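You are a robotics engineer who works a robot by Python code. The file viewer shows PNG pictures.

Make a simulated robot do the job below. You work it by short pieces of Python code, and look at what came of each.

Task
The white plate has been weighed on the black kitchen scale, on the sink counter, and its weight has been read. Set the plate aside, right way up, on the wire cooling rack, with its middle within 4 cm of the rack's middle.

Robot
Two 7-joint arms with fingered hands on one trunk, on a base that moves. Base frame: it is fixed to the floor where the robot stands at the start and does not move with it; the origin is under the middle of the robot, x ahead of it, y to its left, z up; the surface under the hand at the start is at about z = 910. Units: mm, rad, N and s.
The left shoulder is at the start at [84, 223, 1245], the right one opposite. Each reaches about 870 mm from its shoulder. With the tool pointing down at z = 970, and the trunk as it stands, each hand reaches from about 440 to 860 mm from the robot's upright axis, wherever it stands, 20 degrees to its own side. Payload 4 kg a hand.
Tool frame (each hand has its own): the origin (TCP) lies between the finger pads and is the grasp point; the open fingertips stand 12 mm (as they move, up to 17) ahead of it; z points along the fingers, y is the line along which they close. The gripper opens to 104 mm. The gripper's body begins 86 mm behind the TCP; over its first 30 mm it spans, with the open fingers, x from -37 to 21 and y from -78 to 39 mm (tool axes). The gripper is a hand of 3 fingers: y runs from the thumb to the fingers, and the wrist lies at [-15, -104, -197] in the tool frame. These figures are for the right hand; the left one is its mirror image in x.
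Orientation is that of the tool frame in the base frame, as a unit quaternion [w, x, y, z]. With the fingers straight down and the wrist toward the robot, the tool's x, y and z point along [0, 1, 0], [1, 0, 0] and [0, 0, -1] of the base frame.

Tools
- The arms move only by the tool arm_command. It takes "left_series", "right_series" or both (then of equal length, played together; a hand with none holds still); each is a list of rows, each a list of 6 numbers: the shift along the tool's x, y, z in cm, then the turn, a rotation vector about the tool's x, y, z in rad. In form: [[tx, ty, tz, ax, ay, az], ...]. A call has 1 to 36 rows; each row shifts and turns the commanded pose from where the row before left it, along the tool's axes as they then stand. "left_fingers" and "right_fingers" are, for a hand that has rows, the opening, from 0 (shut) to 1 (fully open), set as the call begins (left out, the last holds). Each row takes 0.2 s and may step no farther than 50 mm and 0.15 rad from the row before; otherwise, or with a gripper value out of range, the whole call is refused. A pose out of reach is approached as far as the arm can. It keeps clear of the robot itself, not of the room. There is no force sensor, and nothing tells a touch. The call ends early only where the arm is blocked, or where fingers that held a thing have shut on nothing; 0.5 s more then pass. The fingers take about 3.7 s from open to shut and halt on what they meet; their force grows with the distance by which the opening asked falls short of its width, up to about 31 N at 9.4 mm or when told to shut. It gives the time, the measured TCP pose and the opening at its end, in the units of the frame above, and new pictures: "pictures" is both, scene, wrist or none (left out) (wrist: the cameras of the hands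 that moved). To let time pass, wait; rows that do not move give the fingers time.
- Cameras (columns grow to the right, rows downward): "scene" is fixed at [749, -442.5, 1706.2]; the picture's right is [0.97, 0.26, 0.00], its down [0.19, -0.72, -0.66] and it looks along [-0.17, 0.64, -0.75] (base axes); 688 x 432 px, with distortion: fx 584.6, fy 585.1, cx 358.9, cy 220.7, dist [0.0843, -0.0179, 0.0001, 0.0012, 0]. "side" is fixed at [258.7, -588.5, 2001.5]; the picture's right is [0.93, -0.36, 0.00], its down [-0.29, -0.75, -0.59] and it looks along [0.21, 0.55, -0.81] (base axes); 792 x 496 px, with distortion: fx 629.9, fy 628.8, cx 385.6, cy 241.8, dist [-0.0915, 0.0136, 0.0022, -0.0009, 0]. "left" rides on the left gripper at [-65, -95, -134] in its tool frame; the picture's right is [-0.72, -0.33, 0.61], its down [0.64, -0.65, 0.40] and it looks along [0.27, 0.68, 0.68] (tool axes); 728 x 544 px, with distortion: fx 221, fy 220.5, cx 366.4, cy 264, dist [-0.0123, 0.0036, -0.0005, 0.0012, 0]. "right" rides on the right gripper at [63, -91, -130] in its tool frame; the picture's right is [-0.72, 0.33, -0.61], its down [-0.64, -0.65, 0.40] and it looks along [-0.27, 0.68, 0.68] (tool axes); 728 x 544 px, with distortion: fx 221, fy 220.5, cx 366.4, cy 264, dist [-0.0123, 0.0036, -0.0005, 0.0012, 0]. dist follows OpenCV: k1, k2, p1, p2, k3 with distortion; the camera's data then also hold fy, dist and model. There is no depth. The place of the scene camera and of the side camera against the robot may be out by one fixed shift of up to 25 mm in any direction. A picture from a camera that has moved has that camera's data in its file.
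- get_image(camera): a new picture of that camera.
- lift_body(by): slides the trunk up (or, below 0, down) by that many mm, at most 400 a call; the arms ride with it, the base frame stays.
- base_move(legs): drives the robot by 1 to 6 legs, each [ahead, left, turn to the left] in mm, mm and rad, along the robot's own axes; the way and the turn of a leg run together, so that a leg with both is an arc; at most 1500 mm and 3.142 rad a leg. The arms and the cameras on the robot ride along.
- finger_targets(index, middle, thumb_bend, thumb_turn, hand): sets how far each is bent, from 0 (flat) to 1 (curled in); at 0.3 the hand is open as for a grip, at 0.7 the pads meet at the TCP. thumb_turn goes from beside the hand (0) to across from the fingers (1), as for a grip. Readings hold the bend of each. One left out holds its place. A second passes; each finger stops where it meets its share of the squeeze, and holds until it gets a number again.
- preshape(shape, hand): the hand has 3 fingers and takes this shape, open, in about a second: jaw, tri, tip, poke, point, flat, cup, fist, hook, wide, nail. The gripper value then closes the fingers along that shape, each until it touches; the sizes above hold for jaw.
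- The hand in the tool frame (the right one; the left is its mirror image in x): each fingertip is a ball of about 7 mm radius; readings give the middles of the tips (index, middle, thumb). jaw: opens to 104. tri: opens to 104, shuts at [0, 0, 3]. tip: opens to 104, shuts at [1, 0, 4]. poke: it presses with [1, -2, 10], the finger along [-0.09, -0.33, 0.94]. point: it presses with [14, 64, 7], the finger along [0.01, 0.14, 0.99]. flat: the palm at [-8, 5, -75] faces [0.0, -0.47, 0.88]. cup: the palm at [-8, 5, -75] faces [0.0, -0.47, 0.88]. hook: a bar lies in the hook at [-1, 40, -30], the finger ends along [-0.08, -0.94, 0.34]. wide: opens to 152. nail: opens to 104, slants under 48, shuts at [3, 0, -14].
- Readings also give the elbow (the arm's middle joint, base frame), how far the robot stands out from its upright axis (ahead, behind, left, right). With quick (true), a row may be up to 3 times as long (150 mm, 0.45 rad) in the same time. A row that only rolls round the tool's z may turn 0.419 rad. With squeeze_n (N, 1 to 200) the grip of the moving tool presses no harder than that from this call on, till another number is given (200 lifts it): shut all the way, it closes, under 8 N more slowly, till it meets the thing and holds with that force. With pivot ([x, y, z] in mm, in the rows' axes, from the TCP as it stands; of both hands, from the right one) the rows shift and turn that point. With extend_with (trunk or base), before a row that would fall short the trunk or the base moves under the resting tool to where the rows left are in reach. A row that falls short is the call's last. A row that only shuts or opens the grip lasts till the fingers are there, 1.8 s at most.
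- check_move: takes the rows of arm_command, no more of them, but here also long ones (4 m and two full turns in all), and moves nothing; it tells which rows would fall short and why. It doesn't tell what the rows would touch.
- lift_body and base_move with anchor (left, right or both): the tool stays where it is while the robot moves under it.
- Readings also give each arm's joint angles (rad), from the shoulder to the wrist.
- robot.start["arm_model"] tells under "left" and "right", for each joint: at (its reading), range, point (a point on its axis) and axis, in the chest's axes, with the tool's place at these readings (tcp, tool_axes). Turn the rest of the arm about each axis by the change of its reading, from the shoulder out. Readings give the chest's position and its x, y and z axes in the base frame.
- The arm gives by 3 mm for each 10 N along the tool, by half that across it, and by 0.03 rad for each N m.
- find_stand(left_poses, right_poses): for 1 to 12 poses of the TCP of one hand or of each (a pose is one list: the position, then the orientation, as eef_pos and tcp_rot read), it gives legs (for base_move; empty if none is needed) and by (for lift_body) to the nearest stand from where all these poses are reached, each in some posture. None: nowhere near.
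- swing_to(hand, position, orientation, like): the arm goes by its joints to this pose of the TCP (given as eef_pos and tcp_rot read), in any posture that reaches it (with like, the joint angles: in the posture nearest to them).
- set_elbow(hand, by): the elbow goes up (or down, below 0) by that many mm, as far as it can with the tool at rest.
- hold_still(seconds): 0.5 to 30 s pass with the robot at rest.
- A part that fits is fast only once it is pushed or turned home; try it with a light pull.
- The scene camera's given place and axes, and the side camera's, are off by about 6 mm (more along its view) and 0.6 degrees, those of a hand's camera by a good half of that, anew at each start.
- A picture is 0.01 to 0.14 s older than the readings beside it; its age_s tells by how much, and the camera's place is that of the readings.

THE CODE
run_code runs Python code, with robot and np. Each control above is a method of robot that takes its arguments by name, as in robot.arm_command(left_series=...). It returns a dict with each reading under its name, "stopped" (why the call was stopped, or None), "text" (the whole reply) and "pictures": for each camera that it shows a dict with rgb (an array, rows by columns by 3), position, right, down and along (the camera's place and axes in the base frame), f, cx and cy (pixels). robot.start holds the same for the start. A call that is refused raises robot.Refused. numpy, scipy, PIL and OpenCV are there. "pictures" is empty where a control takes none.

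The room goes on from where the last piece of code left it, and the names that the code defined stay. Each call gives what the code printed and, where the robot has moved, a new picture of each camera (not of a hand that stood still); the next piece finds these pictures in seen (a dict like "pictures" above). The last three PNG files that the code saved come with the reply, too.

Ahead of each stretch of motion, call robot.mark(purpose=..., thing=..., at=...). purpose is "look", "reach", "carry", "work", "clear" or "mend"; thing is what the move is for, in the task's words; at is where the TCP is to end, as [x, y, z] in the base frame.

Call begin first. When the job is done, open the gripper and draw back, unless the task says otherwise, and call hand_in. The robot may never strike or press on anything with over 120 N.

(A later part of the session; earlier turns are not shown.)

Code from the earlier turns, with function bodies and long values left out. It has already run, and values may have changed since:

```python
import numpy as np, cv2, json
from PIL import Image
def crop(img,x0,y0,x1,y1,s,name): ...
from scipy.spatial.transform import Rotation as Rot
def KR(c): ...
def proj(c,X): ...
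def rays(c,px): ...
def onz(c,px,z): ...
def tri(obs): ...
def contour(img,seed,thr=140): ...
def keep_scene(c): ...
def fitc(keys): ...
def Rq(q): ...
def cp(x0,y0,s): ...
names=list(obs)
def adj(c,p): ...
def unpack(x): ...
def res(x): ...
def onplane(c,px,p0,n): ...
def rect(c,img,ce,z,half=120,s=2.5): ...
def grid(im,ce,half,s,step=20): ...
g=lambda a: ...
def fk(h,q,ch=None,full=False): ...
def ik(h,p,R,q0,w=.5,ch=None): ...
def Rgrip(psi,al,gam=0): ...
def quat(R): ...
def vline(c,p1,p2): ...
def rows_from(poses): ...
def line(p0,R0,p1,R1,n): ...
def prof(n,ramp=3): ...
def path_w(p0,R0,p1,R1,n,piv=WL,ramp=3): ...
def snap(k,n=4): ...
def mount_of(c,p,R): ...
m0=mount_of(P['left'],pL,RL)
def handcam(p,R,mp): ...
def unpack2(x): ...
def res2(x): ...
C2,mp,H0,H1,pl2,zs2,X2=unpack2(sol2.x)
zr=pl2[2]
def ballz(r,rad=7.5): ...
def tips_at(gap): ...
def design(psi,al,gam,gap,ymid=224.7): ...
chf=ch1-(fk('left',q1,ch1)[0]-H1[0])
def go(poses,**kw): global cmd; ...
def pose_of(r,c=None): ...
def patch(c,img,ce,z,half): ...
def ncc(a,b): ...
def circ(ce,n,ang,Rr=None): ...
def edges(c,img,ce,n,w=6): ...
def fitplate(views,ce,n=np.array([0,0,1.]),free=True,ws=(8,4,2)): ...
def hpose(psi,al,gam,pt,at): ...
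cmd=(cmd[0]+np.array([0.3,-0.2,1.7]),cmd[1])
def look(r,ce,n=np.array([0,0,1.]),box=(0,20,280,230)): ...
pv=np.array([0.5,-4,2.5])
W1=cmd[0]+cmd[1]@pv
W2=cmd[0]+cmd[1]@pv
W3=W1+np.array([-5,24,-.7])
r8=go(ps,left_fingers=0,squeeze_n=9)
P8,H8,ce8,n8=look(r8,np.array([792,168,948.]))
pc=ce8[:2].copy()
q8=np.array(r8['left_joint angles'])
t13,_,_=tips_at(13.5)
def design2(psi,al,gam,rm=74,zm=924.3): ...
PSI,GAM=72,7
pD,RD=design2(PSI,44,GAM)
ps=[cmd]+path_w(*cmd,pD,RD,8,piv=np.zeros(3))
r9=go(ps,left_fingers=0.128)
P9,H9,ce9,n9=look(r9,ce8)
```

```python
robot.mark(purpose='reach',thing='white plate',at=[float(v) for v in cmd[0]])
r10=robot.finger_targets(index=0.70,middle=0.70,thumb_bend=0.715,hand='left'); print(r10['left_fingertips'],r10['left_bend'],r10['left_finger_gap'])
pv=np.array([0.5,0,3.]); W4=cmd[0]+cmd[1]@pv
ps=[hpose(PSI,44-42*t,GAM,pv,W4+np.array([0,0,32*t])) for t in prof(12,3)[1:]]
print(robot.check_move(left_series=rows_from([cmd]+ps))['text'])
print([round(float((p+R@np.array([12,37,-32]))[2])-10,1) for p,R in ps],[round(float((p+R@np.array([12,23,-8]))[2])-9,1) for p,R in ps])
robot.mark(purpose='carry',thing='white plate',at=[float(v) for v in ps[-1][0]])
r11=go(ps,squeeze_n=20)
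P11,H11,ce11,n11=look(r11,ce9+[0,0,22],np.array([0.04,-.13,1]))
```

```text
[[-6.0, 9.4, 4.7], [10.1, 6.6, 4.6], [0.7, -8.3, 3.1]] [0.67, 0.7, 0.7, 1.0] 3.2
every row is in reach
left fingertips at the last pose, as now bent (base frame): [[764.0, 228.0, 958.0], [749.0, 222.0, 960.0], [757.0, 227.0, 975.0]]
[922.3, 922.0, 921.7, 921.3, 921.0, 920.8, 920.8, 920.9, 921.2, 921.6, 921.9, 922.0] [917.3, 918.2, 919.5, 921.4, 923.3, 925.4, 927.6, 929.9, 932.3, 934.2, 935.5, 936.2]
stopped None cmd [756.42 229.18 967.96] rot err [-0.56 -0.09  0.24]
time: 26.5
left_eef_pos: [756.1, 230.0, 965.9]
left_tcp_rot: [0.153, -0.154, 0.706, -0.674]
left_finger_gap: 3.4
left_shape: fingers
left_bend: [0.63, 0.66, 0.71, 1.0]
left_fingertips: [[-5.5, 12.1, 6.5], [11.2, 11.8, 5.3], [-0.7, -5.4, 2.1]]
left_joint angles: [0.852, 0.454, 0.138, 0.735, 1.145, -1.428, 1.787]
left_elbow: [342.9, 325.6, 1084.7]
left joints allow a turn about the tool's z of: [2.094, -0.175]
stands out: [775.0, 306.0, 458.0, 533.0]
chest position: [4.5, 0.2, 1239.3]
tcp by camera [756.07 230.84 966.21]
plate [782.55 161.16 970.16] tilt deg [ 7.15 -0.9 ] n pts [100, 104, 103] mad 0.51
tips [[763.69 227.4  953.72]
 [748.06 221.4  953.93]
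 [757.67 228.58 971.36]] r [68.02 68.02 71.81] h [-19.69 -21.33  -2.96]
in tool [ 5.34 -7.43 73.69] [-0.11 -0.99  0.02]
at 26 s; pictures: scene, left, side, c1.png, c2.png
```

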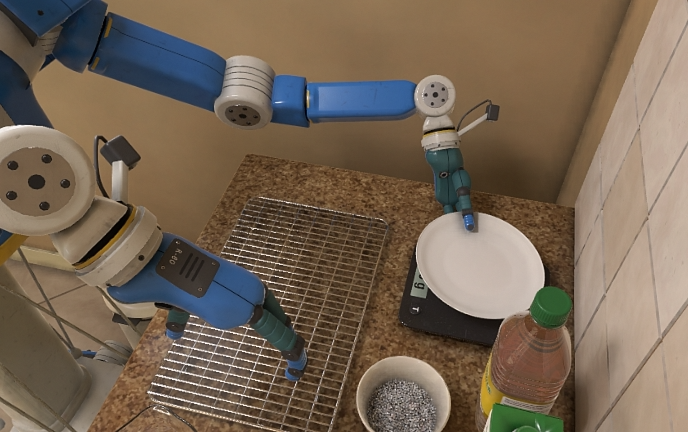

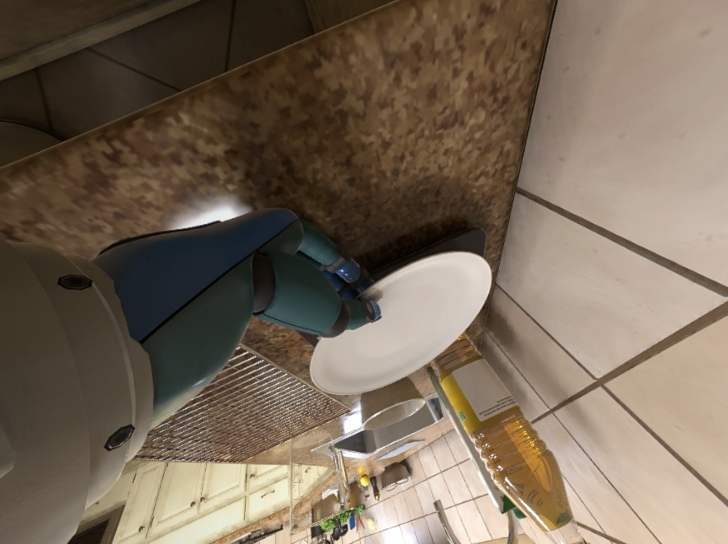

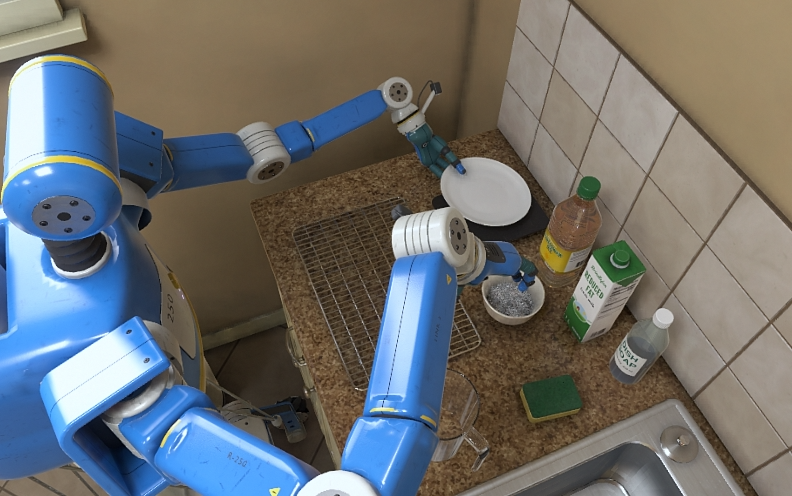

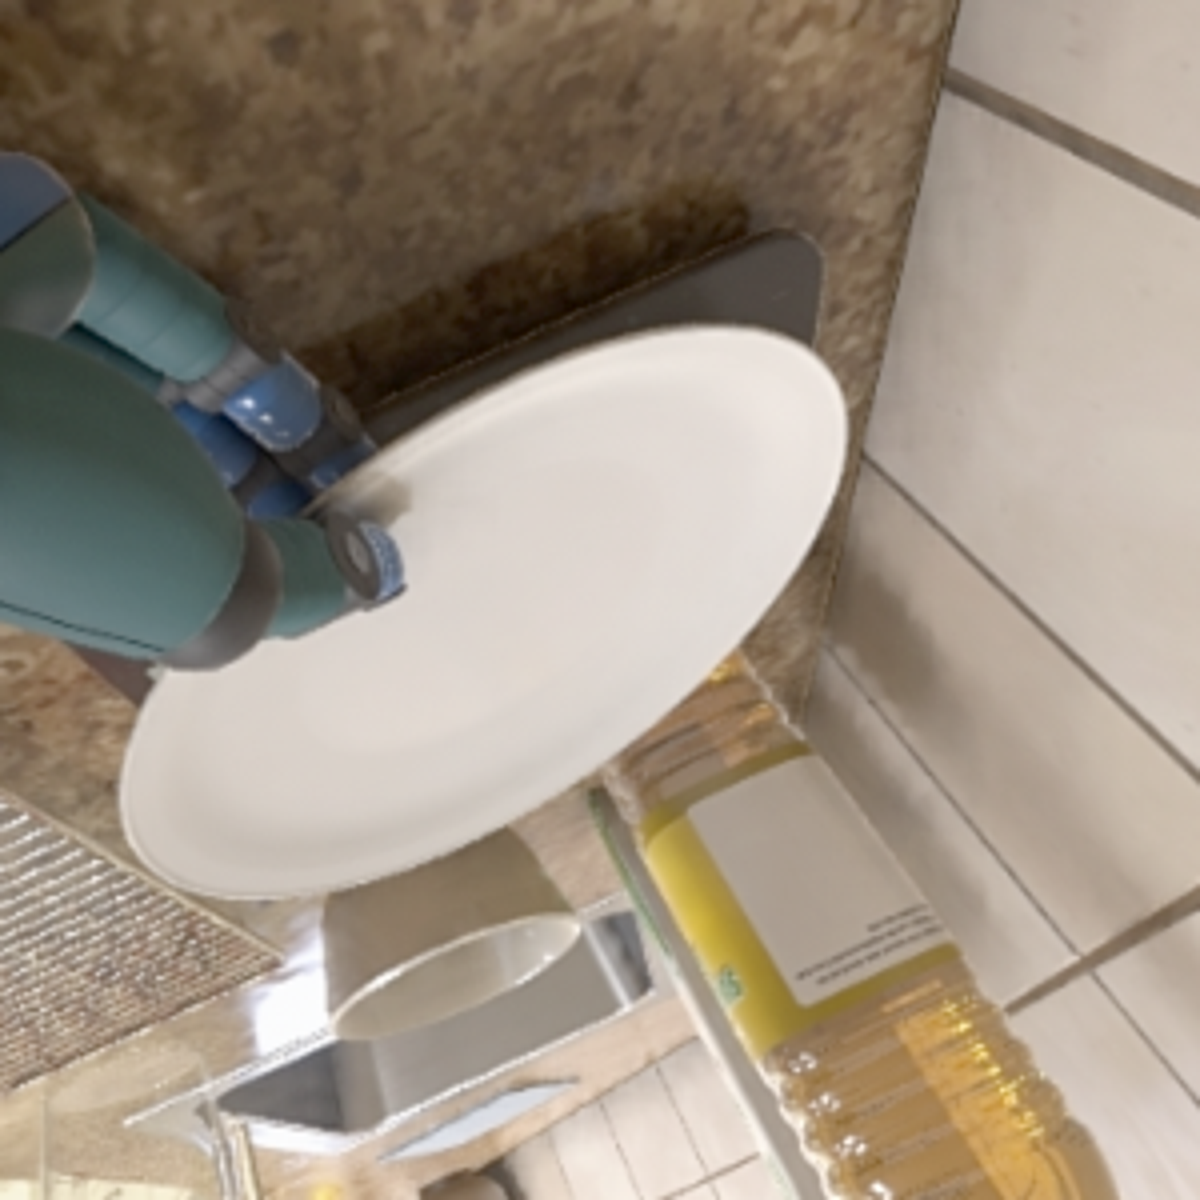

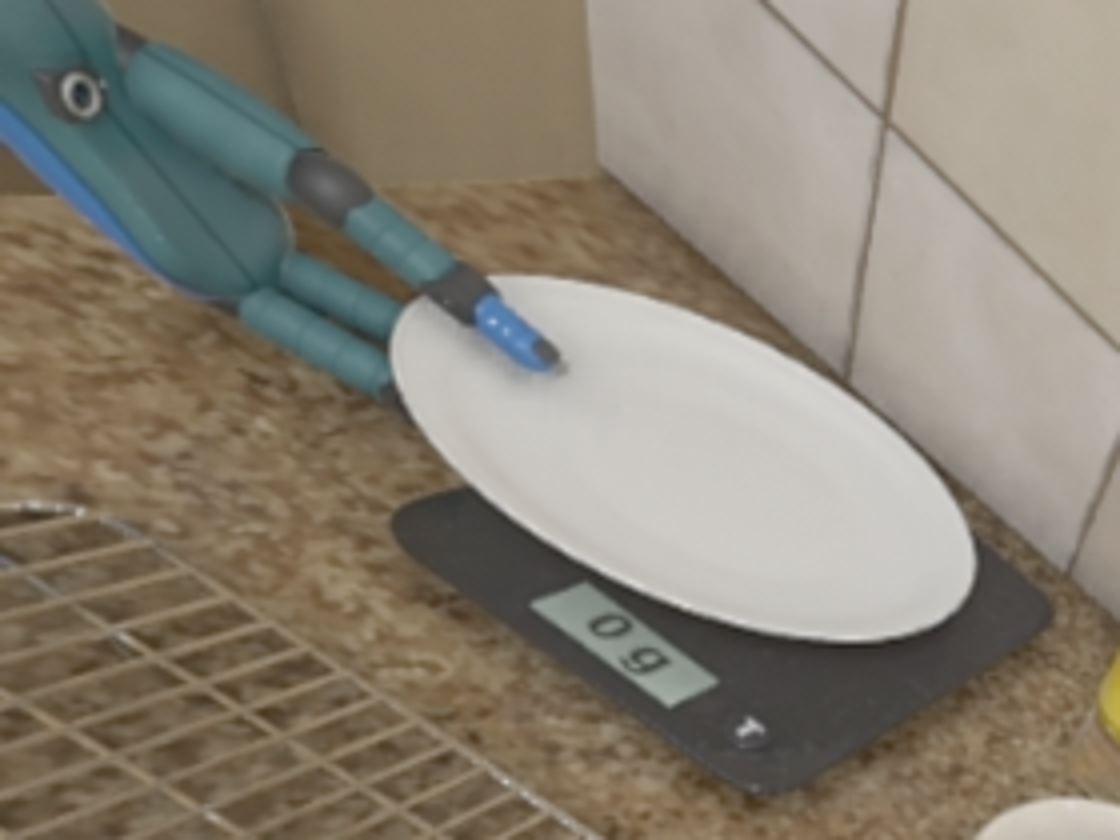

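```python
rc=(X2[names.index('rf3')]+X2[names.index('rn3')])/2; print('rack middle',rc)
ZR=927.5
o=np.array([-np.cos(np.radians(PSI)),np.sin(np.radians(PSI)),0])
pv=np.array([1,3.3,4.]); Wc=cmd[0]+cmd[1]@pv
off=ce11-(H11[0]+H11[1]@pv); print('plate from pinch',off, 'sag',H11[0]-cmd[0])
low=[(np.array([11,12,5.3]),8),(np.array([12,27.5,-7]),9),(np.array([12.4,39,-30]),10),(np.array([20,32,-80]),12)]
def lowest(p,R): return min((p+R@v)[2]-r for v,r in low)
def Rh(al,roll=0): return Rot.from_rotvec(-o*np.radians(roll)).as_matrix()@Rgrip(PSI,al,GAM)
print('roll check',Rh(2,5)@cmd[1].T@n11)
Wp=np.r_[rc[:2],0]+o*(70-6)          # pinch when the plate lies nearly flat
Wh=Wp-o*4; Wh[2]=983                 # just before touch-down
from scipy.special import comb
def bez(Pts,t): n=len(Pts)-1; return sum(comb(n,i)*t**i*(1-t)**(n-i)*np.array(p) for i,p in enumerate(Pts))
ctrl=[Wc,Wc+[-25,0,52],Wh+[90,70,35],Wh]
sm=lambda t:np.clip(t,0,1)**2*(3-2*np.clip(t,0,1))
psC=[]
for t in prof(20,4)[1:]:
    R=Rh(2-2*sm(t/.3)+9*sm((t-.7)/.3),5*sm(t/.3)); psC.append((bez(ctrl,t)-R@pv,R))
q=np.array(r11['left_joint angles'])
for p,R in psC:
    q,e=ik('left',p,R,q,ch=chf); c=p+R@((ce11-H11[0])@H11[1]); print(p,q,fk('left',q,chf,True)[2][3],round(lowest(p,R)),'bowl',round(np.linalg.norm(c[:2]-[714,-90])-165))
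def placing(al0,al1,n):
    out=[]
    for t in prof(n,3)[1:]:
        R=Rh(al0+(al1-al0)*t,5*(1-sm(t/.7))); p=Wh+(Wp-Wh)*t-R@pv; p[2]+=ZR+4.5+(m0-4.5)*(1-sm(t/.4))-lowest(p,R); out.append((p,R))
    return out
m0=lowest(*psC[-1])-ZR
psP=placing(9,48,12)
for p,R in psP:
    q,e=ik('left',p,R,q,ch=chf); print(p,q,fk('left',q,chf,True)[2][3],round(lowest(p,R)))
print(robot.check_move(left_series=rows_from([cmd]+psC+psP))['text'])
```

```text
rack middle [499.1   46.74 925.44]
plate from pinch [ 25.72 -65.36   7.59] sag [-0.34  1.24 -1.91]
roll check [ 0.04 -0.04  1.  ]
[755.42 229.15 969.89] [ 0.85  0.45  0.14  0.74  1.15 -1.44  1.79] [ 345.7   328.3  1080.68] 922 bowl 94
[753.03 228.96 973.59] [ 0.84  0.45  0.14  0.78  1.15 -1.45  1.81] [ 342.66  329.68 1076.88] 926 bowl 93
[748.53 228.33 978.8 ] [ 0.81  0.45  0.15  0.84  1.15 -1.45  1.83] [ 336.9   331.77 1069.7 ] 930 bowl 91
[740.93 226.84 985.08] [ 0.76  0.45  0.15  0.93  1.16 -1.46  1.86] [ 327.57  334.35 1058.56] 936 bowl 88
[729.11 223.98 991.9 ] [ 0.71  0.44  0.16  1.05  1.16 -1.47  1.9 ] [ 314.31  336.96 1043.89] 942 bowl 83
[715.02 220.07 997.61] [ 0.65  0.44  0.17  1.16  1.17 -1.48  1.93] [ 300.35  338.9  1029.9 ] 948 bowl 77
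[ 699.01  215.13 1002.23] [ 0.59  0.43  0.18  1.27  1.17 -1.49  1.98] [ 286.7   340.42 1017.65] 952 bowl 71
[ 681.33  209.23 1005.78] [ 0.54  0.42  0.18  1.38  1.17 -1.51  2.03] [ 272.67  341.41 1006.18] 956 bowl 65
[ 662.29  202.41 1008.27] [ 0.49  0.41  0.18  1.48  1.16 -1.52  2.08] [257.71 341.65 994.96] 958 bowl 60
[ 642.18  194.73 1009.72] [ 0.43  0.4   0.18  1.58  1.16 -1.54  2.12] [241.92 341.09 984.14] 959 bowl 55
[ 621.31  186.22 1010.15] [ 0.37  0.39  0.18  1.68  1.16 -1.55  2.16] [225.38 339.68 973.85] 960 bowl 53
[ 599.98  176.94 1009.58] [ 0.32  0.37  0.17  1.78  1.15 -1.55  2.2 ] [208.2  337.39 964.21] 959 bowl 52
[ 578.5   166.94 1008.03] [ 0.26  0.35  0.16  1.87  1.14 -1.56  2.23] [190.44 334.23 955.33] 958 bowl 52
[ 557.18  156.23 1005.57] [ 0.21  0.34  0.15  1.95  1.12 -1.56  2.27] [173.34 331.26 948.04] 956 bowl 55
[ 536.34  144.79 1002.28] [ 0.16  0.33  0.11  2.04  1.07 -1.58  2.32] [159.12 329.92 943.26] 953 bowl 59
[516.28 132.74 998.1 ] [ 0.13  0.33  0.07  2.13  1.02 -1.6   2.37] [147.16 328.87 939.83] 951 bowl 65
[500.98 122.72 994.09] [ 0.1   0.33  0.04  2.19  0.97 -1.62  2.41] [138.08 327.3  937.28] 948 bowl 70
[490.04 115.02 990.69] [ 0.08  0.32  0.01  2.23  0.94 -1.62  2.43] [130.59 325.28 935.15] 945 bowl 75
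[483.04 109.82 988.22] [ 0.06  0.32 -0.01  2.25  0.92 -1.62  2.44] [124.85 323.41 933.55] 943 bowl 77
[479.63 107.2  986.93] [ 0.05  0.31 -0.02  2.26  0.91 -1.62  2.45] [121.65 322.3  932.68] 942 bowl 79
[479.61 107.24 986.14] [ 0.06  0.32 -0.02  2.26  0.9  -1.63  2.46] [124.38 323.56 933.52] 941
[479.59 107.3  983.83] [ 0.08  0.33 -0.04  2.27  0.87 -1.66  2.48] [129.84 325.81 935.19] 940
[479.59 107.4  979.11] [ 0.1   0.34 -0.07  2.26  0.84 -1.7   2.52] [138.21 328.58 937.75] 938
[479.61 107.53 972.1 ] [ 0.14  0.36 -0.1   2.26  0.8  -1.76  2.56] [150.31 331.22 941.43] 934
[479.66 107.65 966.6 ] [ 0.18  0.37 -0.14  2.24  0.77 -1.83  2.6 ] [164.24 332.67 945.74] 932
[479.72 107.75 963.06] [ 0.23  0.38 -0.17  2.23  0.75 -1.9   2.64] [179.43 332.94 950.74] 932
[479.76 107.84 961.18] [ 0.28  0.38 -0.21  2.21  0.73 -1.96  2.68] [194.83 332.21 956.3 ] 932
[479.76 107.91 959.6 ] [ 0.34  0.45 -0.28  2.19  0.75 -1.99  2.75] [212.89 346.59 970.49] 932
[479.74 107.96 957.96] [ 0.41  0.53 -0.38  2.18  0.81 -1.99  2.85] [233.31 364.9  991.13] 932
[479.73 108.   956.67] [ 0.47  0.58 -0.45  2.16  0.85 -1.99  2.92] [ 248.93  375.32 1007.86] 932
[479.72 108.02 955.78] [ 0.52  0.61 -0.5   2.15  0.87 -1.99  2.96] [ 259.31  380.67 1019.38] 932
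[479.72 108.03 955.32] [ 0.54  0.63 -0.53  2.15  0.89 -1.99  2.98] [ 264.47  382.88 1025.21] 932
every row is in reach
left fingertips at the last pose, as now bent (base frame): [[484.0, 115.0, 943.0], [468.0, 109.0, 943.0], [481.0, 104.0, 956.0]]
at 26 s; pictures: scene, side
```

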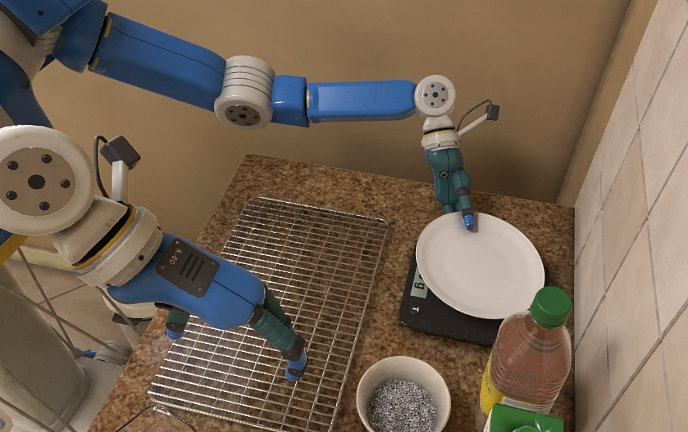

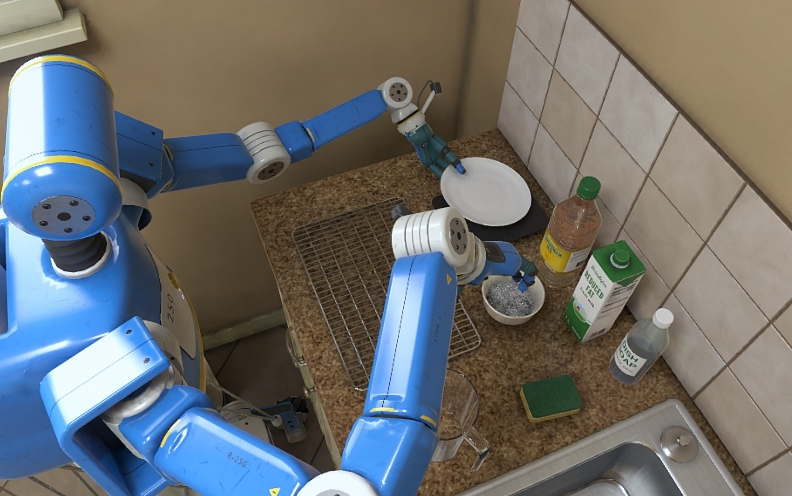

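```python
def ov(psi): return np.array([-np.cos(np.radians(psi)),np.sin(np.radians(psi)),0])
def Rh(psi,al,roll=0): return Rot.from_rotvec(-ov(psi)*np.radians(roll)).as_matrix()@Rgrip(psi,al,GAM)
print([Rh(72,0,r_)@cmd[1].T@n11 for r_ in (5,-5)])
def plan(PS2,ROLL,show=False):
    o=ov(PS2); Wp=np.r_[rc[:2],0]+o*(70-6); Wh=Wp-o*4; Wh[2]=983
    ctrl=[Wc,Wc+[-25,0,62],Wh+[90,60,45],Wh]; psC=[]
    for t in prof(20,4)[1:]:
        R=Rh(PSI+(PS2-PSI)*sm((t-.1)/.9),2-2*sm(t/.3)+8*sm((t-.7)/.3),ROLL*sm(t/.3)); psC.append((bez(ctrl,t)-R@pv,R))
    m0=lowest(*psC[-1])-ZR; psP=[]
    for t in prof(12,3)[1:]:
        R=Rh(PS2,8+44*t,ROLL*(1-sm(t/.7))); p=Wh+(Wp-Wh)*t-R@pv; p[2]+=ZR+4.5+(m0-4.5)*(1-sm(t/.4))-lowest(p,R); psP.append((p,R))
    psW=[(psP[-1][0]+o*d+[0,0,z],psP[-1][1]) for d,z in((20,0),(45,3),(70,40),(90,120))]
    q=np.array(r11['left_joint angles'])
    for i,(p,R) in enumerate(psC+psP+psW):
        q,e=ik('left',p,R,q,ch=chf); c=p+R@((ce11-H11[0])@H11[1]); J=fk('left',q,chf,True)[2]
        if show or i in(19,31,35): print(PS2,p,q,J[3],J[5],round(lowest(p,R)),'bowl',round(np.linalg.norm(c[:2]-[714,-90])-165))
    print(robot.check_move(left_series=rows_from([cmd]+psC+psP+psW))['text'][:40])
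    return psC
for PS2 in (85,105): plan(PS2,-5)
psC=plan(95,-5,True)
```

```text
[array([ 0.03, -0.01,  1.  ]), array([0.2 , 0.04, 0.98])]
85 [494.4  110.16 986.78] [ 0.23  0.36  0.03  2.    1.18 -1.79  2.36] [182.02 333.34 951.81] [ 451.45  284.63 1120.07] 944 bowl 80
85 [494.04 110.46 953.61] [ 0.6   0.64 -0.56  2.06  0.91 -1.99  2.73] [ 280.71  382.3  1039.45] [ 451.86  144.08 1170.73] 932 bowl 94
85 [ 486.19  200.11 1073.61] [ 0.75  1.03 -0.4   2.14  1.38 -1.99  2.74] [ 274.9   466.77 1147.99] [ 444.02  233.74 1290.73] 1052 bowl 160
every row is in reach
left fingertips at
105 [516.37 107.95 986.78] [ 0.45  0.39 -0.01  1.68  1.3  -1.94  2.05] [248.12 331.4  983.8 ] [ 535.69  286.57 1120.08] 944 bowl 83
105 [516.14 108.35 953.61] [ 0.62  0.57 -0.48  1.93  0.86 -1.99  2.25] [ 287.35  363.73 1032.25] [ 487.99  154.34 1170.73] 932 bowl 90
105 [ 539.43  195.28 1073.61] [ 0.83  0.92 -0.42  1.88  1.28 -1.99  2.23] [ 305.08  438.   1142.21] [ 511.28  241.28 1290.73] 1052 bowl 133
every row is in reach
left fingertips at
95 [755.43 229.15 970.26] [ 0.85  0.45  0.14  0.74  1.15 -1.44  1.79] [ 345.81  328.33 1080.87] [ 659.53  397.98 1081.37] 922 bowl 94
95 [753.15 228.94 974.67] [ 0.84  0.46  0.14  0.77  1.15 -1.45  1.82] [ 343.63  329.65 1078.34] [ 657.55  398.03 1085.66] 927 bowl 93
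95 [749.   228.24 980.87] [ 0.82  0.46  0.15  0.81  1.16 -1.47  1.85] [ 340.37  331.48 1074.58] [ 654.3   398.08 1091.48] 933 bowl 92
95 [742.17 226.61 988.33] [ 0.8   0.46  0.15  0.87  1.16 -1.5   1.9 ] [ 335.81  333.61 1069.32] [ 649.34  397.98 1098.17] 940 bowl 88
95 [731.73 223.51 996.41] [ 0.78  0.46  0.16  0.94  1.18 -1.54  1.95] [ 330.37  335.85 1063.21] [ 642.93  397.72 1105.11] 949 bowl 83
95 [ 719.37  219.26 1003.15] [ 0.75  0.46  0.16  1.    1.2  -1.58  1.99] [ 324.5   337.78 1056.71] [ 635.75  396.61 1110.88] 956 bowl 76
95 [ 705.3   213.95 1008.59] [ 0.72  0.46  0.17  1.08  1.21 -1.62  2.02] [ 317.44  339.57 1049.11] [ 627.03  393.9  1116.01] 961 bowl 69
95 [ 689.77  207.66 1012.72] [ 0.69  0.45  0.17  1.15  1.23 -1.66  2.04] [ 309.84  341.07 1041.23] [ 617.48  390.1  1120.14] 965 bowl 62
95 [ 673.04  200.5  1015.56] [ 0.66  0.45  0.17  1.22  1.25 -1.69  2.05] [ 302.06  342.08 1033.46] [ 607.63  385.51 1122.98] 968 bowl 55
95 [ 655.31  192.54 1017.13] [ 0.62  0.44  0.16  1.29  1.27 -1.73  2.07] [ 293.97  342.58 1025.63] [ 597.43  380.05 1124.55] 970 bowl 50
95 [ 636.83  183.87 1017.44] [ 0.59  0.44  0.16  1.35  1.28 -1.76  2.08] [ 285.46  342.52 1017.65] [ 586.81  373.63 1124.86] 970 bowl 46
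95 [ 617.82  174.58 1016.52] [ 0.55  0.43  0.15  1.42  1.3  -1.79  2.09] [ 276.39  341.87 1009.47] [ 575.69  366.24 1123.94] 969 bowl 45
95 [ 598.51  164.74 1014.39] [ 0.52  0.42  0.14  1.48  1.32 -1.81  2.1 ] [ 266.64  340.62 1001.06] [ 563.96  357.92 1121.81] 967 bowl 47
95 [ 579.13  154.42 1011.1 ] [ 0.48  0.41  0.13  1.55  1.33 -1.83  2.11] [256.74 339.41 993.2 ] [ 551.7   347.62 1120.51] 964 bowl 50
95 [ 559.92  143.65 1006.74] [ 0.45  0.4   0.11  1.63  1.32 -1.85  2.13] [247.58 339.11 986.86] [ 538.83  333.87 1122.59] 961 bowl 56
95 [ 541.08  132.56 1001.25] [ 0.42  0.4   0.07  1.7   1.3  -1.86  2.16] [238.41 338.9  980.99] [ 524.92  318.18 1125.09] 956 bowl 64
95 [526.44 123.56 996.03] [ 0.39  0.39  0.05  1.76  1.28 -1.87  2.18] [230.32 338.17 975.93] [ 512.91  305.55 1125.44] 952 bowl 71
95 [515.79 116.78 991.62] [ 0.37  0.39  0.03  1.8   1.27 -1.87  2.19] [223.28 337.   971.57] [ 503.4   296.81 1123.85] 948 bowl 76
95 [508.88 112.27 988.44] [ 0.35  0.38  0.02  1.83  1.26 -1.87  2.2 ] [217.89 335.82 968.27] [ 496.83  291.63 1121.61] 945 bowl 79
95 [505.48 110.01 986.78] [ 0.34  0.38  0.02  1.84  1.25 -1.87  2.21] [214.93 335.07 966.49] [ 493.48  289.29 1120.07] 944 bowl 81
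95 [505.49 110.04 985.91] [ 0.34  0.39  0.01  1.85  1.24 -1.87  2.21] [216.52 336.31 967.79] [ 493.51  286.48 1122.93] 943 bowl 81
95 [505.49 110.09 983.34] [ 0.35  0.4  -0.01  1.86  1.22 -1.88  2.22] [219.14 338.65 970.11] [ 493.21  280.66 1127.59] 942 bowl 82
95 [505.48 110.16 978.11] [ 0.36  0.41 -0.04  1.88  1.18 -1.89  2.23] [221.96 341.91 973.01] [ 491.85  271.41 1132.58] 939 bowl 82
95 [505.42 110.24 970.46] [ 0.37  0.43 -0.09  1.9   1.11 -1.89  2.24] [224.75 345.89 976.33] [ 488.62  258.18 1137.44] 935 bowl 83
95 [505.34 110.3  964.75] [ 0.39  0.45 -0.13  1.93  1.05 -1.9   2.25] [228.17 349.4  979.91] [ 484.28  243.97 1142.9 ] 932 bowl 84
95 [505.26 110.34 961.85] [ 0.4   0.47 -0.18  1.95  0.99 -1.91  2.27] [233.39 352.15 984.31] [ 479.64  228.8  1149.89] 932 bowl 85
95 [505.2  110.36 960.37] [ 0.43  0.48 -0.23  1.98  0.94 -1.94  2.3 ] [240.52 353.75 989.51] [ 475.67  212.71 1157.1 ] 932 bowl 86
95 [505.18 110.37 958.63] [ 0.46  0.49 -0.28  1.99  0.89 -1.98  2.33] [249.35 353.77 995.33] [ 473.41  195.74 1162.96] 932 bowl 87
95 [505.18 110.37 956.7 ] [ 0.51  0.53 -0.36  1.99  0.87 -1.99  2.38] [ 261.17  361.2  1008.07] [ 471.86  178.1  1167.31] 932 bowl 89
95 [505.18 110.37 955.18] [ 0.55  0.57 -0.43  2.    0.88 -1.99  2.43] [ 271.52  368.42 1021.  ] [ 470.68  164.55 1169.49] 932 bowl 90
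95 [505.18 110.37 954.14] [ 0.59  0.6  -0.48  2.    0.88 -1.99  2.47] [ 278.82  372.5  1030.28] [ 469.88  155.4  1170.42] 932 bowl 92
95 [505.18 110.37 953.61] [ 0.6   0.61 -0.51  2.    0.89 -1.99  2.48] [ 282.57  374.29 1035.11] [ 469.48  150.79 1170.73] 932 bowl 92
95 [506.92 130.29 953.61] [ 0.58  0.65 -0.48  2.    0.9  -1.97  2.45] [ 274.63  387.38 1037.75] [ 471.22  170.72 1170.73] 932 bowl 103
95 [509.1  155.2  956.61] [ 0.56  0.7  -0.43  2.    0.93 -1.96  2.4 ] [ 265.56  402.67 1042.55] [ 473.4   195.62 1173.73] 935 bowl 118
95 [511.28 180.1  993.61] [ 0.6   0.79 -0.39  2.02  1.05 -1.99  2.41] [ 270.66  424.19 1069.99] [ 475.58  220.52 1210.73] 972 bowl 134
95 [ 513.02  200.03 1073.61] [ 0.78  0.98 -0.41  2.01  1.33 -1.99  2.48] [ 287.9   454.76 1144.21] [ 477.32  240.45 1290.73] 1052 bowl 147
every row is in reach
left fingertips at
at 26 s; pictures: scene, side
```

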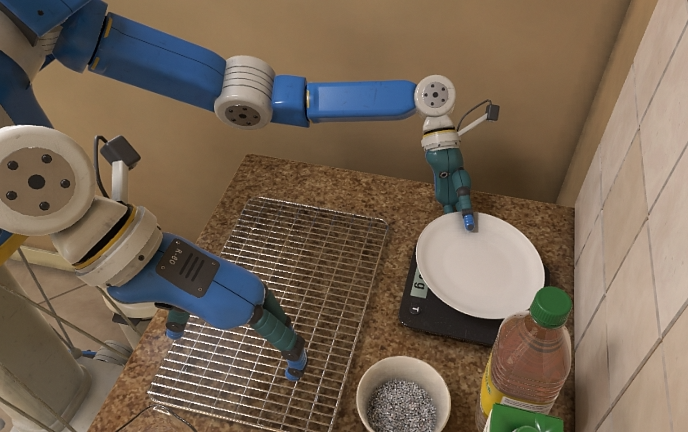

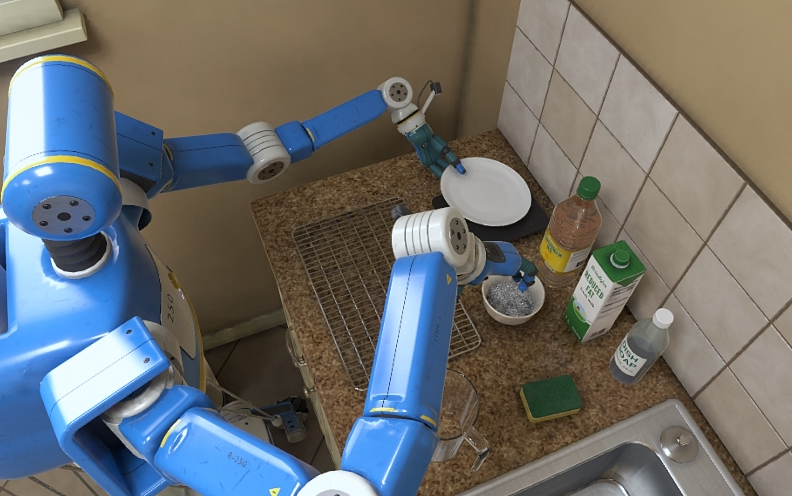

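```python
PS2=87; ROLL=5
psC=plan(PS2,ROLL)
robot.mark(purpose='carry',thing='white plate',at=[496.0,110.0,954.0])
r12=go(psC)
ceg=cmd[0]+cmd[1]@((ce11-H11[0])@H11[1])+[0,1,-2]; ng=cmd[1]@(n11@H11[1])
P12,H12,ce12,n12=look(r12,ceg,ng,box=(0,150,280,450))
```

```text
87 [495.94 110.25 986.87] [ 0.19  0.37  0.02  2.05  1.14 -1.69  2.2 ] [165.89 336.88 947.84] [ 436.42  284.92 1113.35] 941 bowl 80
87 [496.26 110.59 953.61] [ 0.6   0.64 -0.55  2.05  0.9  -1.99  2.68] [ 280.82  380.92 1038.47] [ 455.29  145.67 1170.73] 932 bowl 94
87 [ 491.55  200.47 1073.61] [ 0.75  1.02 -0.4   2.11  1.37 -1.99  2.69] [ 277.06  464.76 1147.09] [ 450.58  235.55 1290.73] 1052 bowl 158
every row is in reach
left fingertips at
stopped None cmd [495.94 110.25 986.87] rot err [-0.13  0.02  0.02]
time: 30.9
left_eef_pos: [494.5, 111.0, 985.2]
left_tcp_rot: [0.096, -0.031, 0.751, -0.653]
left_finger_gap: 3.2
left_shape: fingers
left_bend: [0.64, 0.66, 0.71, 1.0]
left_fingertips: [[-5.5, 12.1, 6.5], [11.2, 11.8, 5.3], [-0.7, -5.4, 2.1]]
left_joint angles: [0.182, 0.4, 0.002, 2.044, 1.152, -1.658, 2.211]
left_elbow: [164.5, 346.2, 957.1]
left joints allow a turn about the tool's z of: [4.712, -1.047]
stands out: [644.0, 306.0, 414.0, 533.0]
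chest position: [3.5, -1.0, 1238.0]
tcp by camera [496.24 111.57 987.1 ]
plate [501.34  38.06 983.56] tilt deg [ 1.96 -8.24] n pts [74, 76, 63] mad 0.48
tips [[502.91 107.66 973.95]
 [486.31 105.92 972.67]
 [496.02 108.57 991.28]] r [67.54 67.14 71.08] h [-19.43 -21.01  -2.66]
in tool [ 7.   -7.65 72.78] [-0.11 -0.99  0.02]
at 31 s; pictures: scene, left, side, c1.png, c2.png
```

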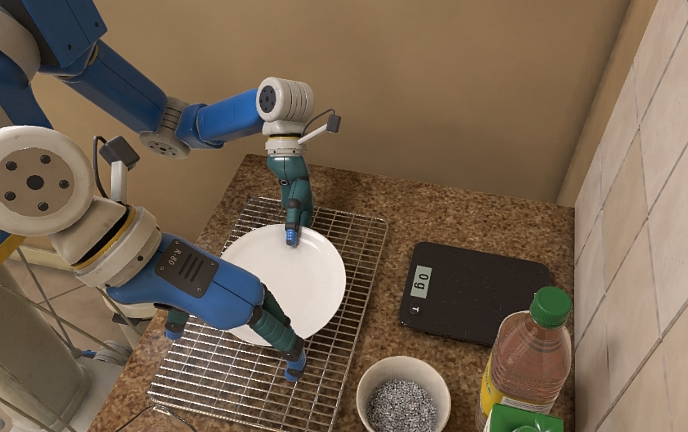

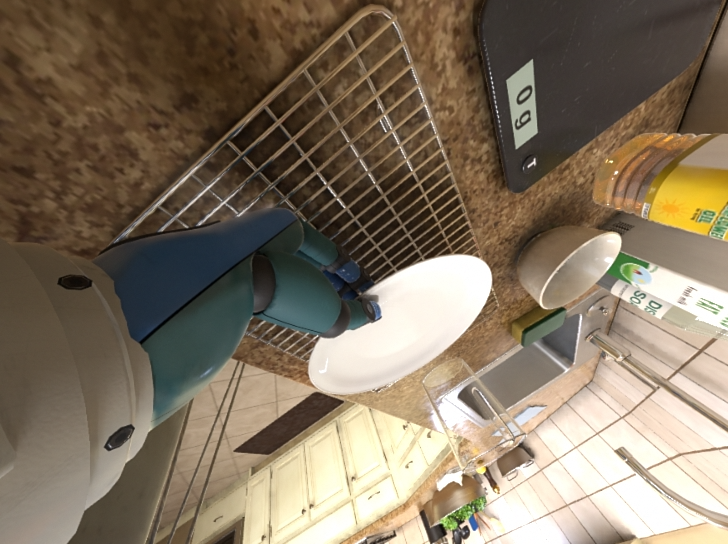

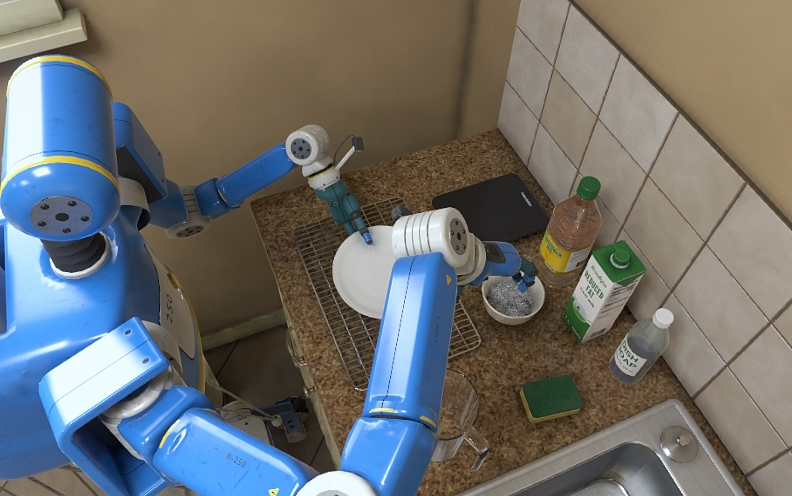

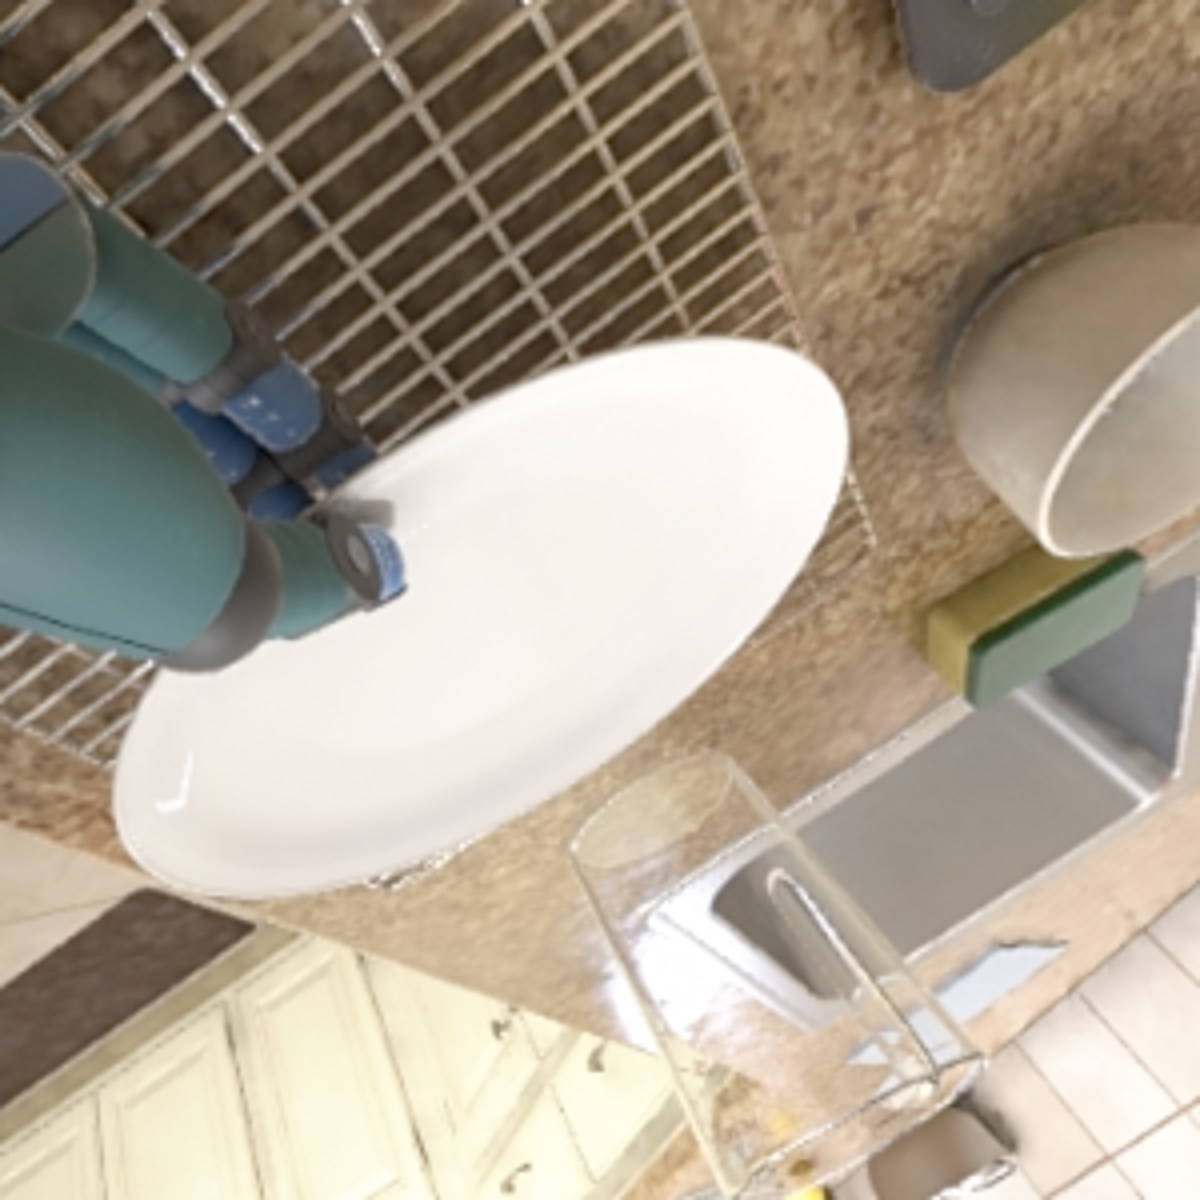

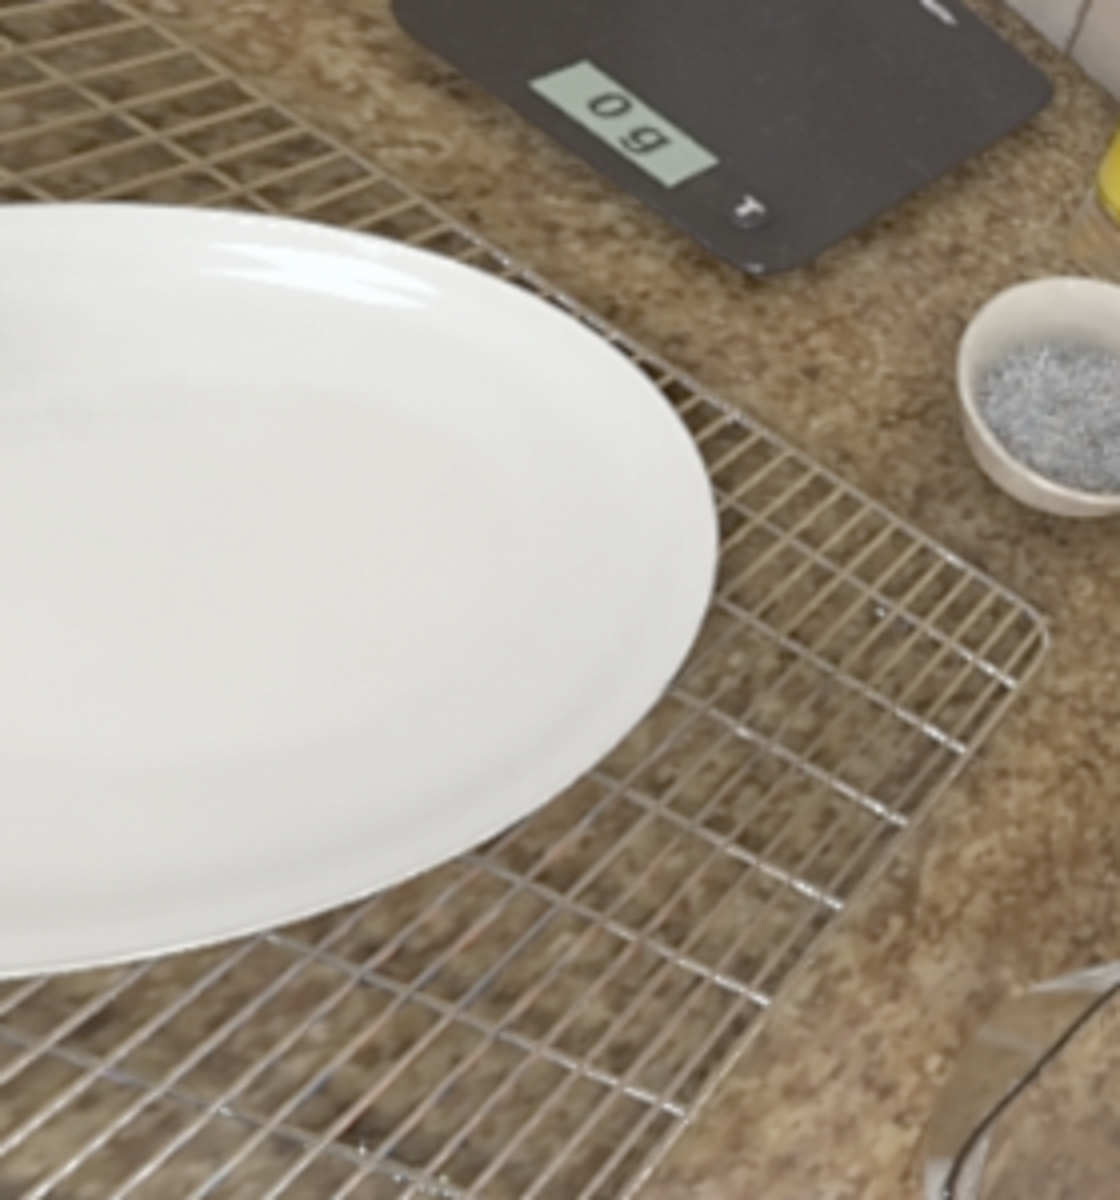

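```python
CL12=handcam(*H12,mp)
im=cv2.resize(P12['left']['rgb'][0:240,130:450],None,fx=4,fy=4,interpolation=cv2.INTER_CUBIC)
for i in range(7):
    Xi=X2[names.index(f'rf{i}')]
    for dz,col in ((0,(255,0,0)),(5,(0,255,0))):
        u=proj(CL12,Xi+[0,0,dz])[0]; cv2.circle(im,(int((u[0]+.5-130)*4),int((u[1]+.5)*4)),3,col,-1)
Image.fromarray(im).save('c1.png')
```

```text
at 31 s; pictures: c1.png
```

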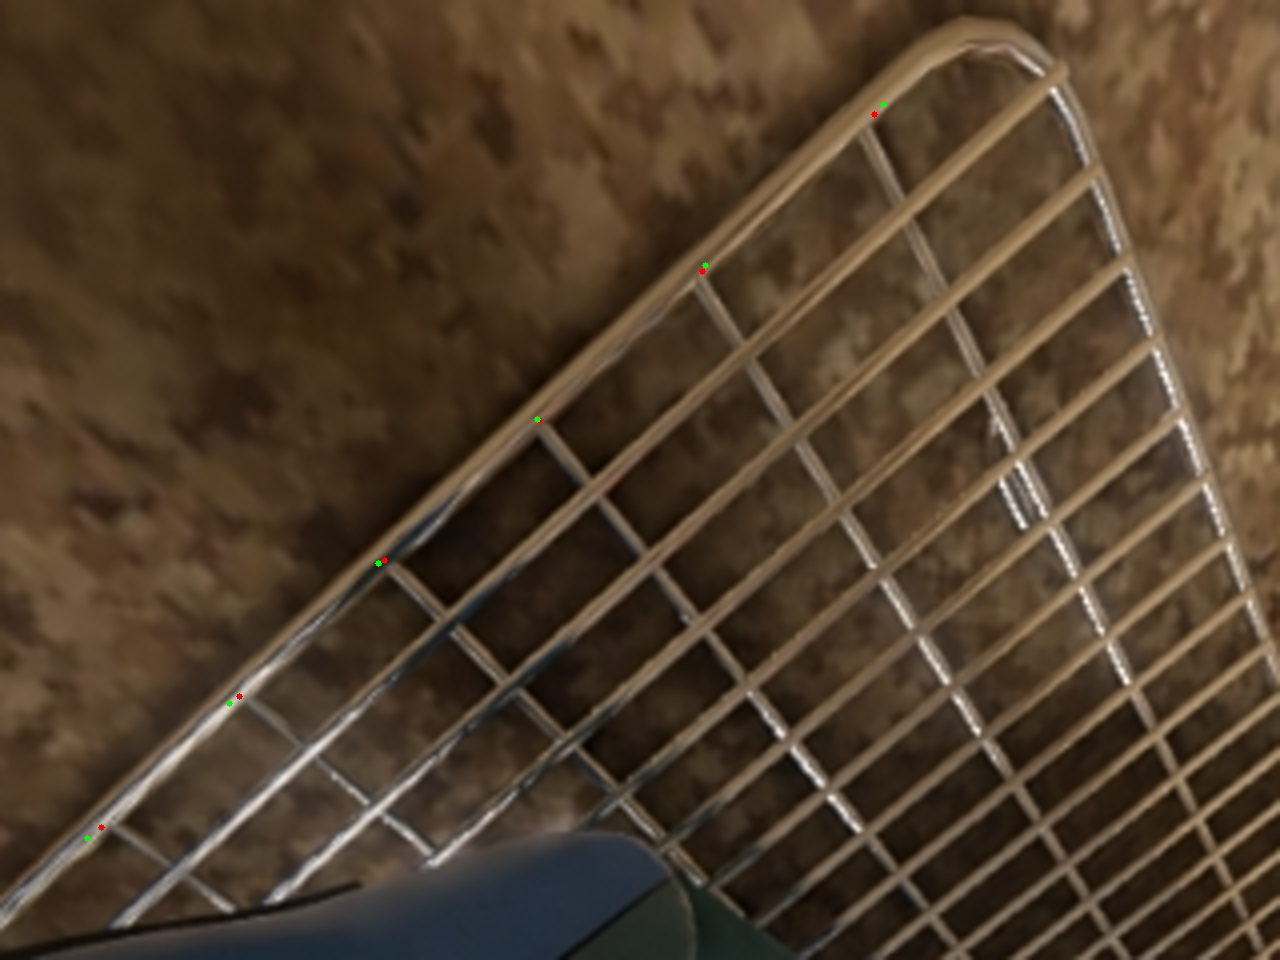

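```python
o=ov(PS2); Wh=cmd[0]+cmd[1]@pv; Wp=Wh+o*4; m0=lowest(*cmd)-ZR; psP=[]
for t in prof(13,3)[1:]:
    R=Rh(PS2,8+42*t,ROLL*(1-sm(t/.7))-3*sm((t-.5)/.5)); p=Wh+(Wp-Wh)*t-R@pv; p[2]+=ZR+4+(m0-4)*(1-sm(t/.4))-lowest(p,R); psP.append((p,R))
print(robot.check_move(left_series=rows_from([cmd]+psP))['text'])
robot.mark(purpose='carry',thing='white plate',at=[float(v) for v in psP[-1][0]])
r13=go(psP)
P13,H13,ce13,n13=look(r13,np.array([499,40,954.]),np.array([0,-.12,1]),box=(0,150,280,450))
```

```text
every row is in reach
left fingertips at the last pose, as now bent (base frame): [[502.0, 117.0, 941.0], [485.0, 115.0, 941.0], [497.0, 106.0, 954.0]]
stopped None cmd [496.53 110.79 953.29] rot err [-0.19 -0.11 -0.15]
time: 34.0
left_eef_pos: [495.9, 110.4, 952.6]
left_tcp_rot: [0.042, -0.056, 0.938, -0.338]
left_finger_gap: 0.0
left_shape: fingers
left_bend: [0.66, 0.69, 0.7, 1.0]
left_fingertips: [[-7.9, 9.2, 5.4], [11.2, 8.5, 3.8], [-0.7, -4.2, 1.4]]
left_joint angles: [0.674, 0.74, -0.634, 2.014, 1.061, -1.873, 2.738]
left_elbow: [288.2, 399.4, 1072.9]
left joints allow a turn about the tool's z of: [6.283, -0.349]
stands out: [643.0, 306.0, 480.0, 533.0]
chest position: [3.5, -1.0, 1237.6]
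tcp by camera [495.37 110.49 953.11]
plate [501.69  40.86 953.63] tilt deg [ 1.97 -7.38] n pts [99, 72, 60] mad 0.36
tips [[503.38 115.14 943.15]
 [484.34 113.06 944.04]
 [496.81 106.44 954.49]] r [72.35 72.32 65.31] h [-19.87 -19.37  -7.74]
in tool [  3.26 -54.2   43.95] [-0.06 -0.73 -0.68]
at 34 s; pictures: scene, left, side, c1.png, c2.png
```

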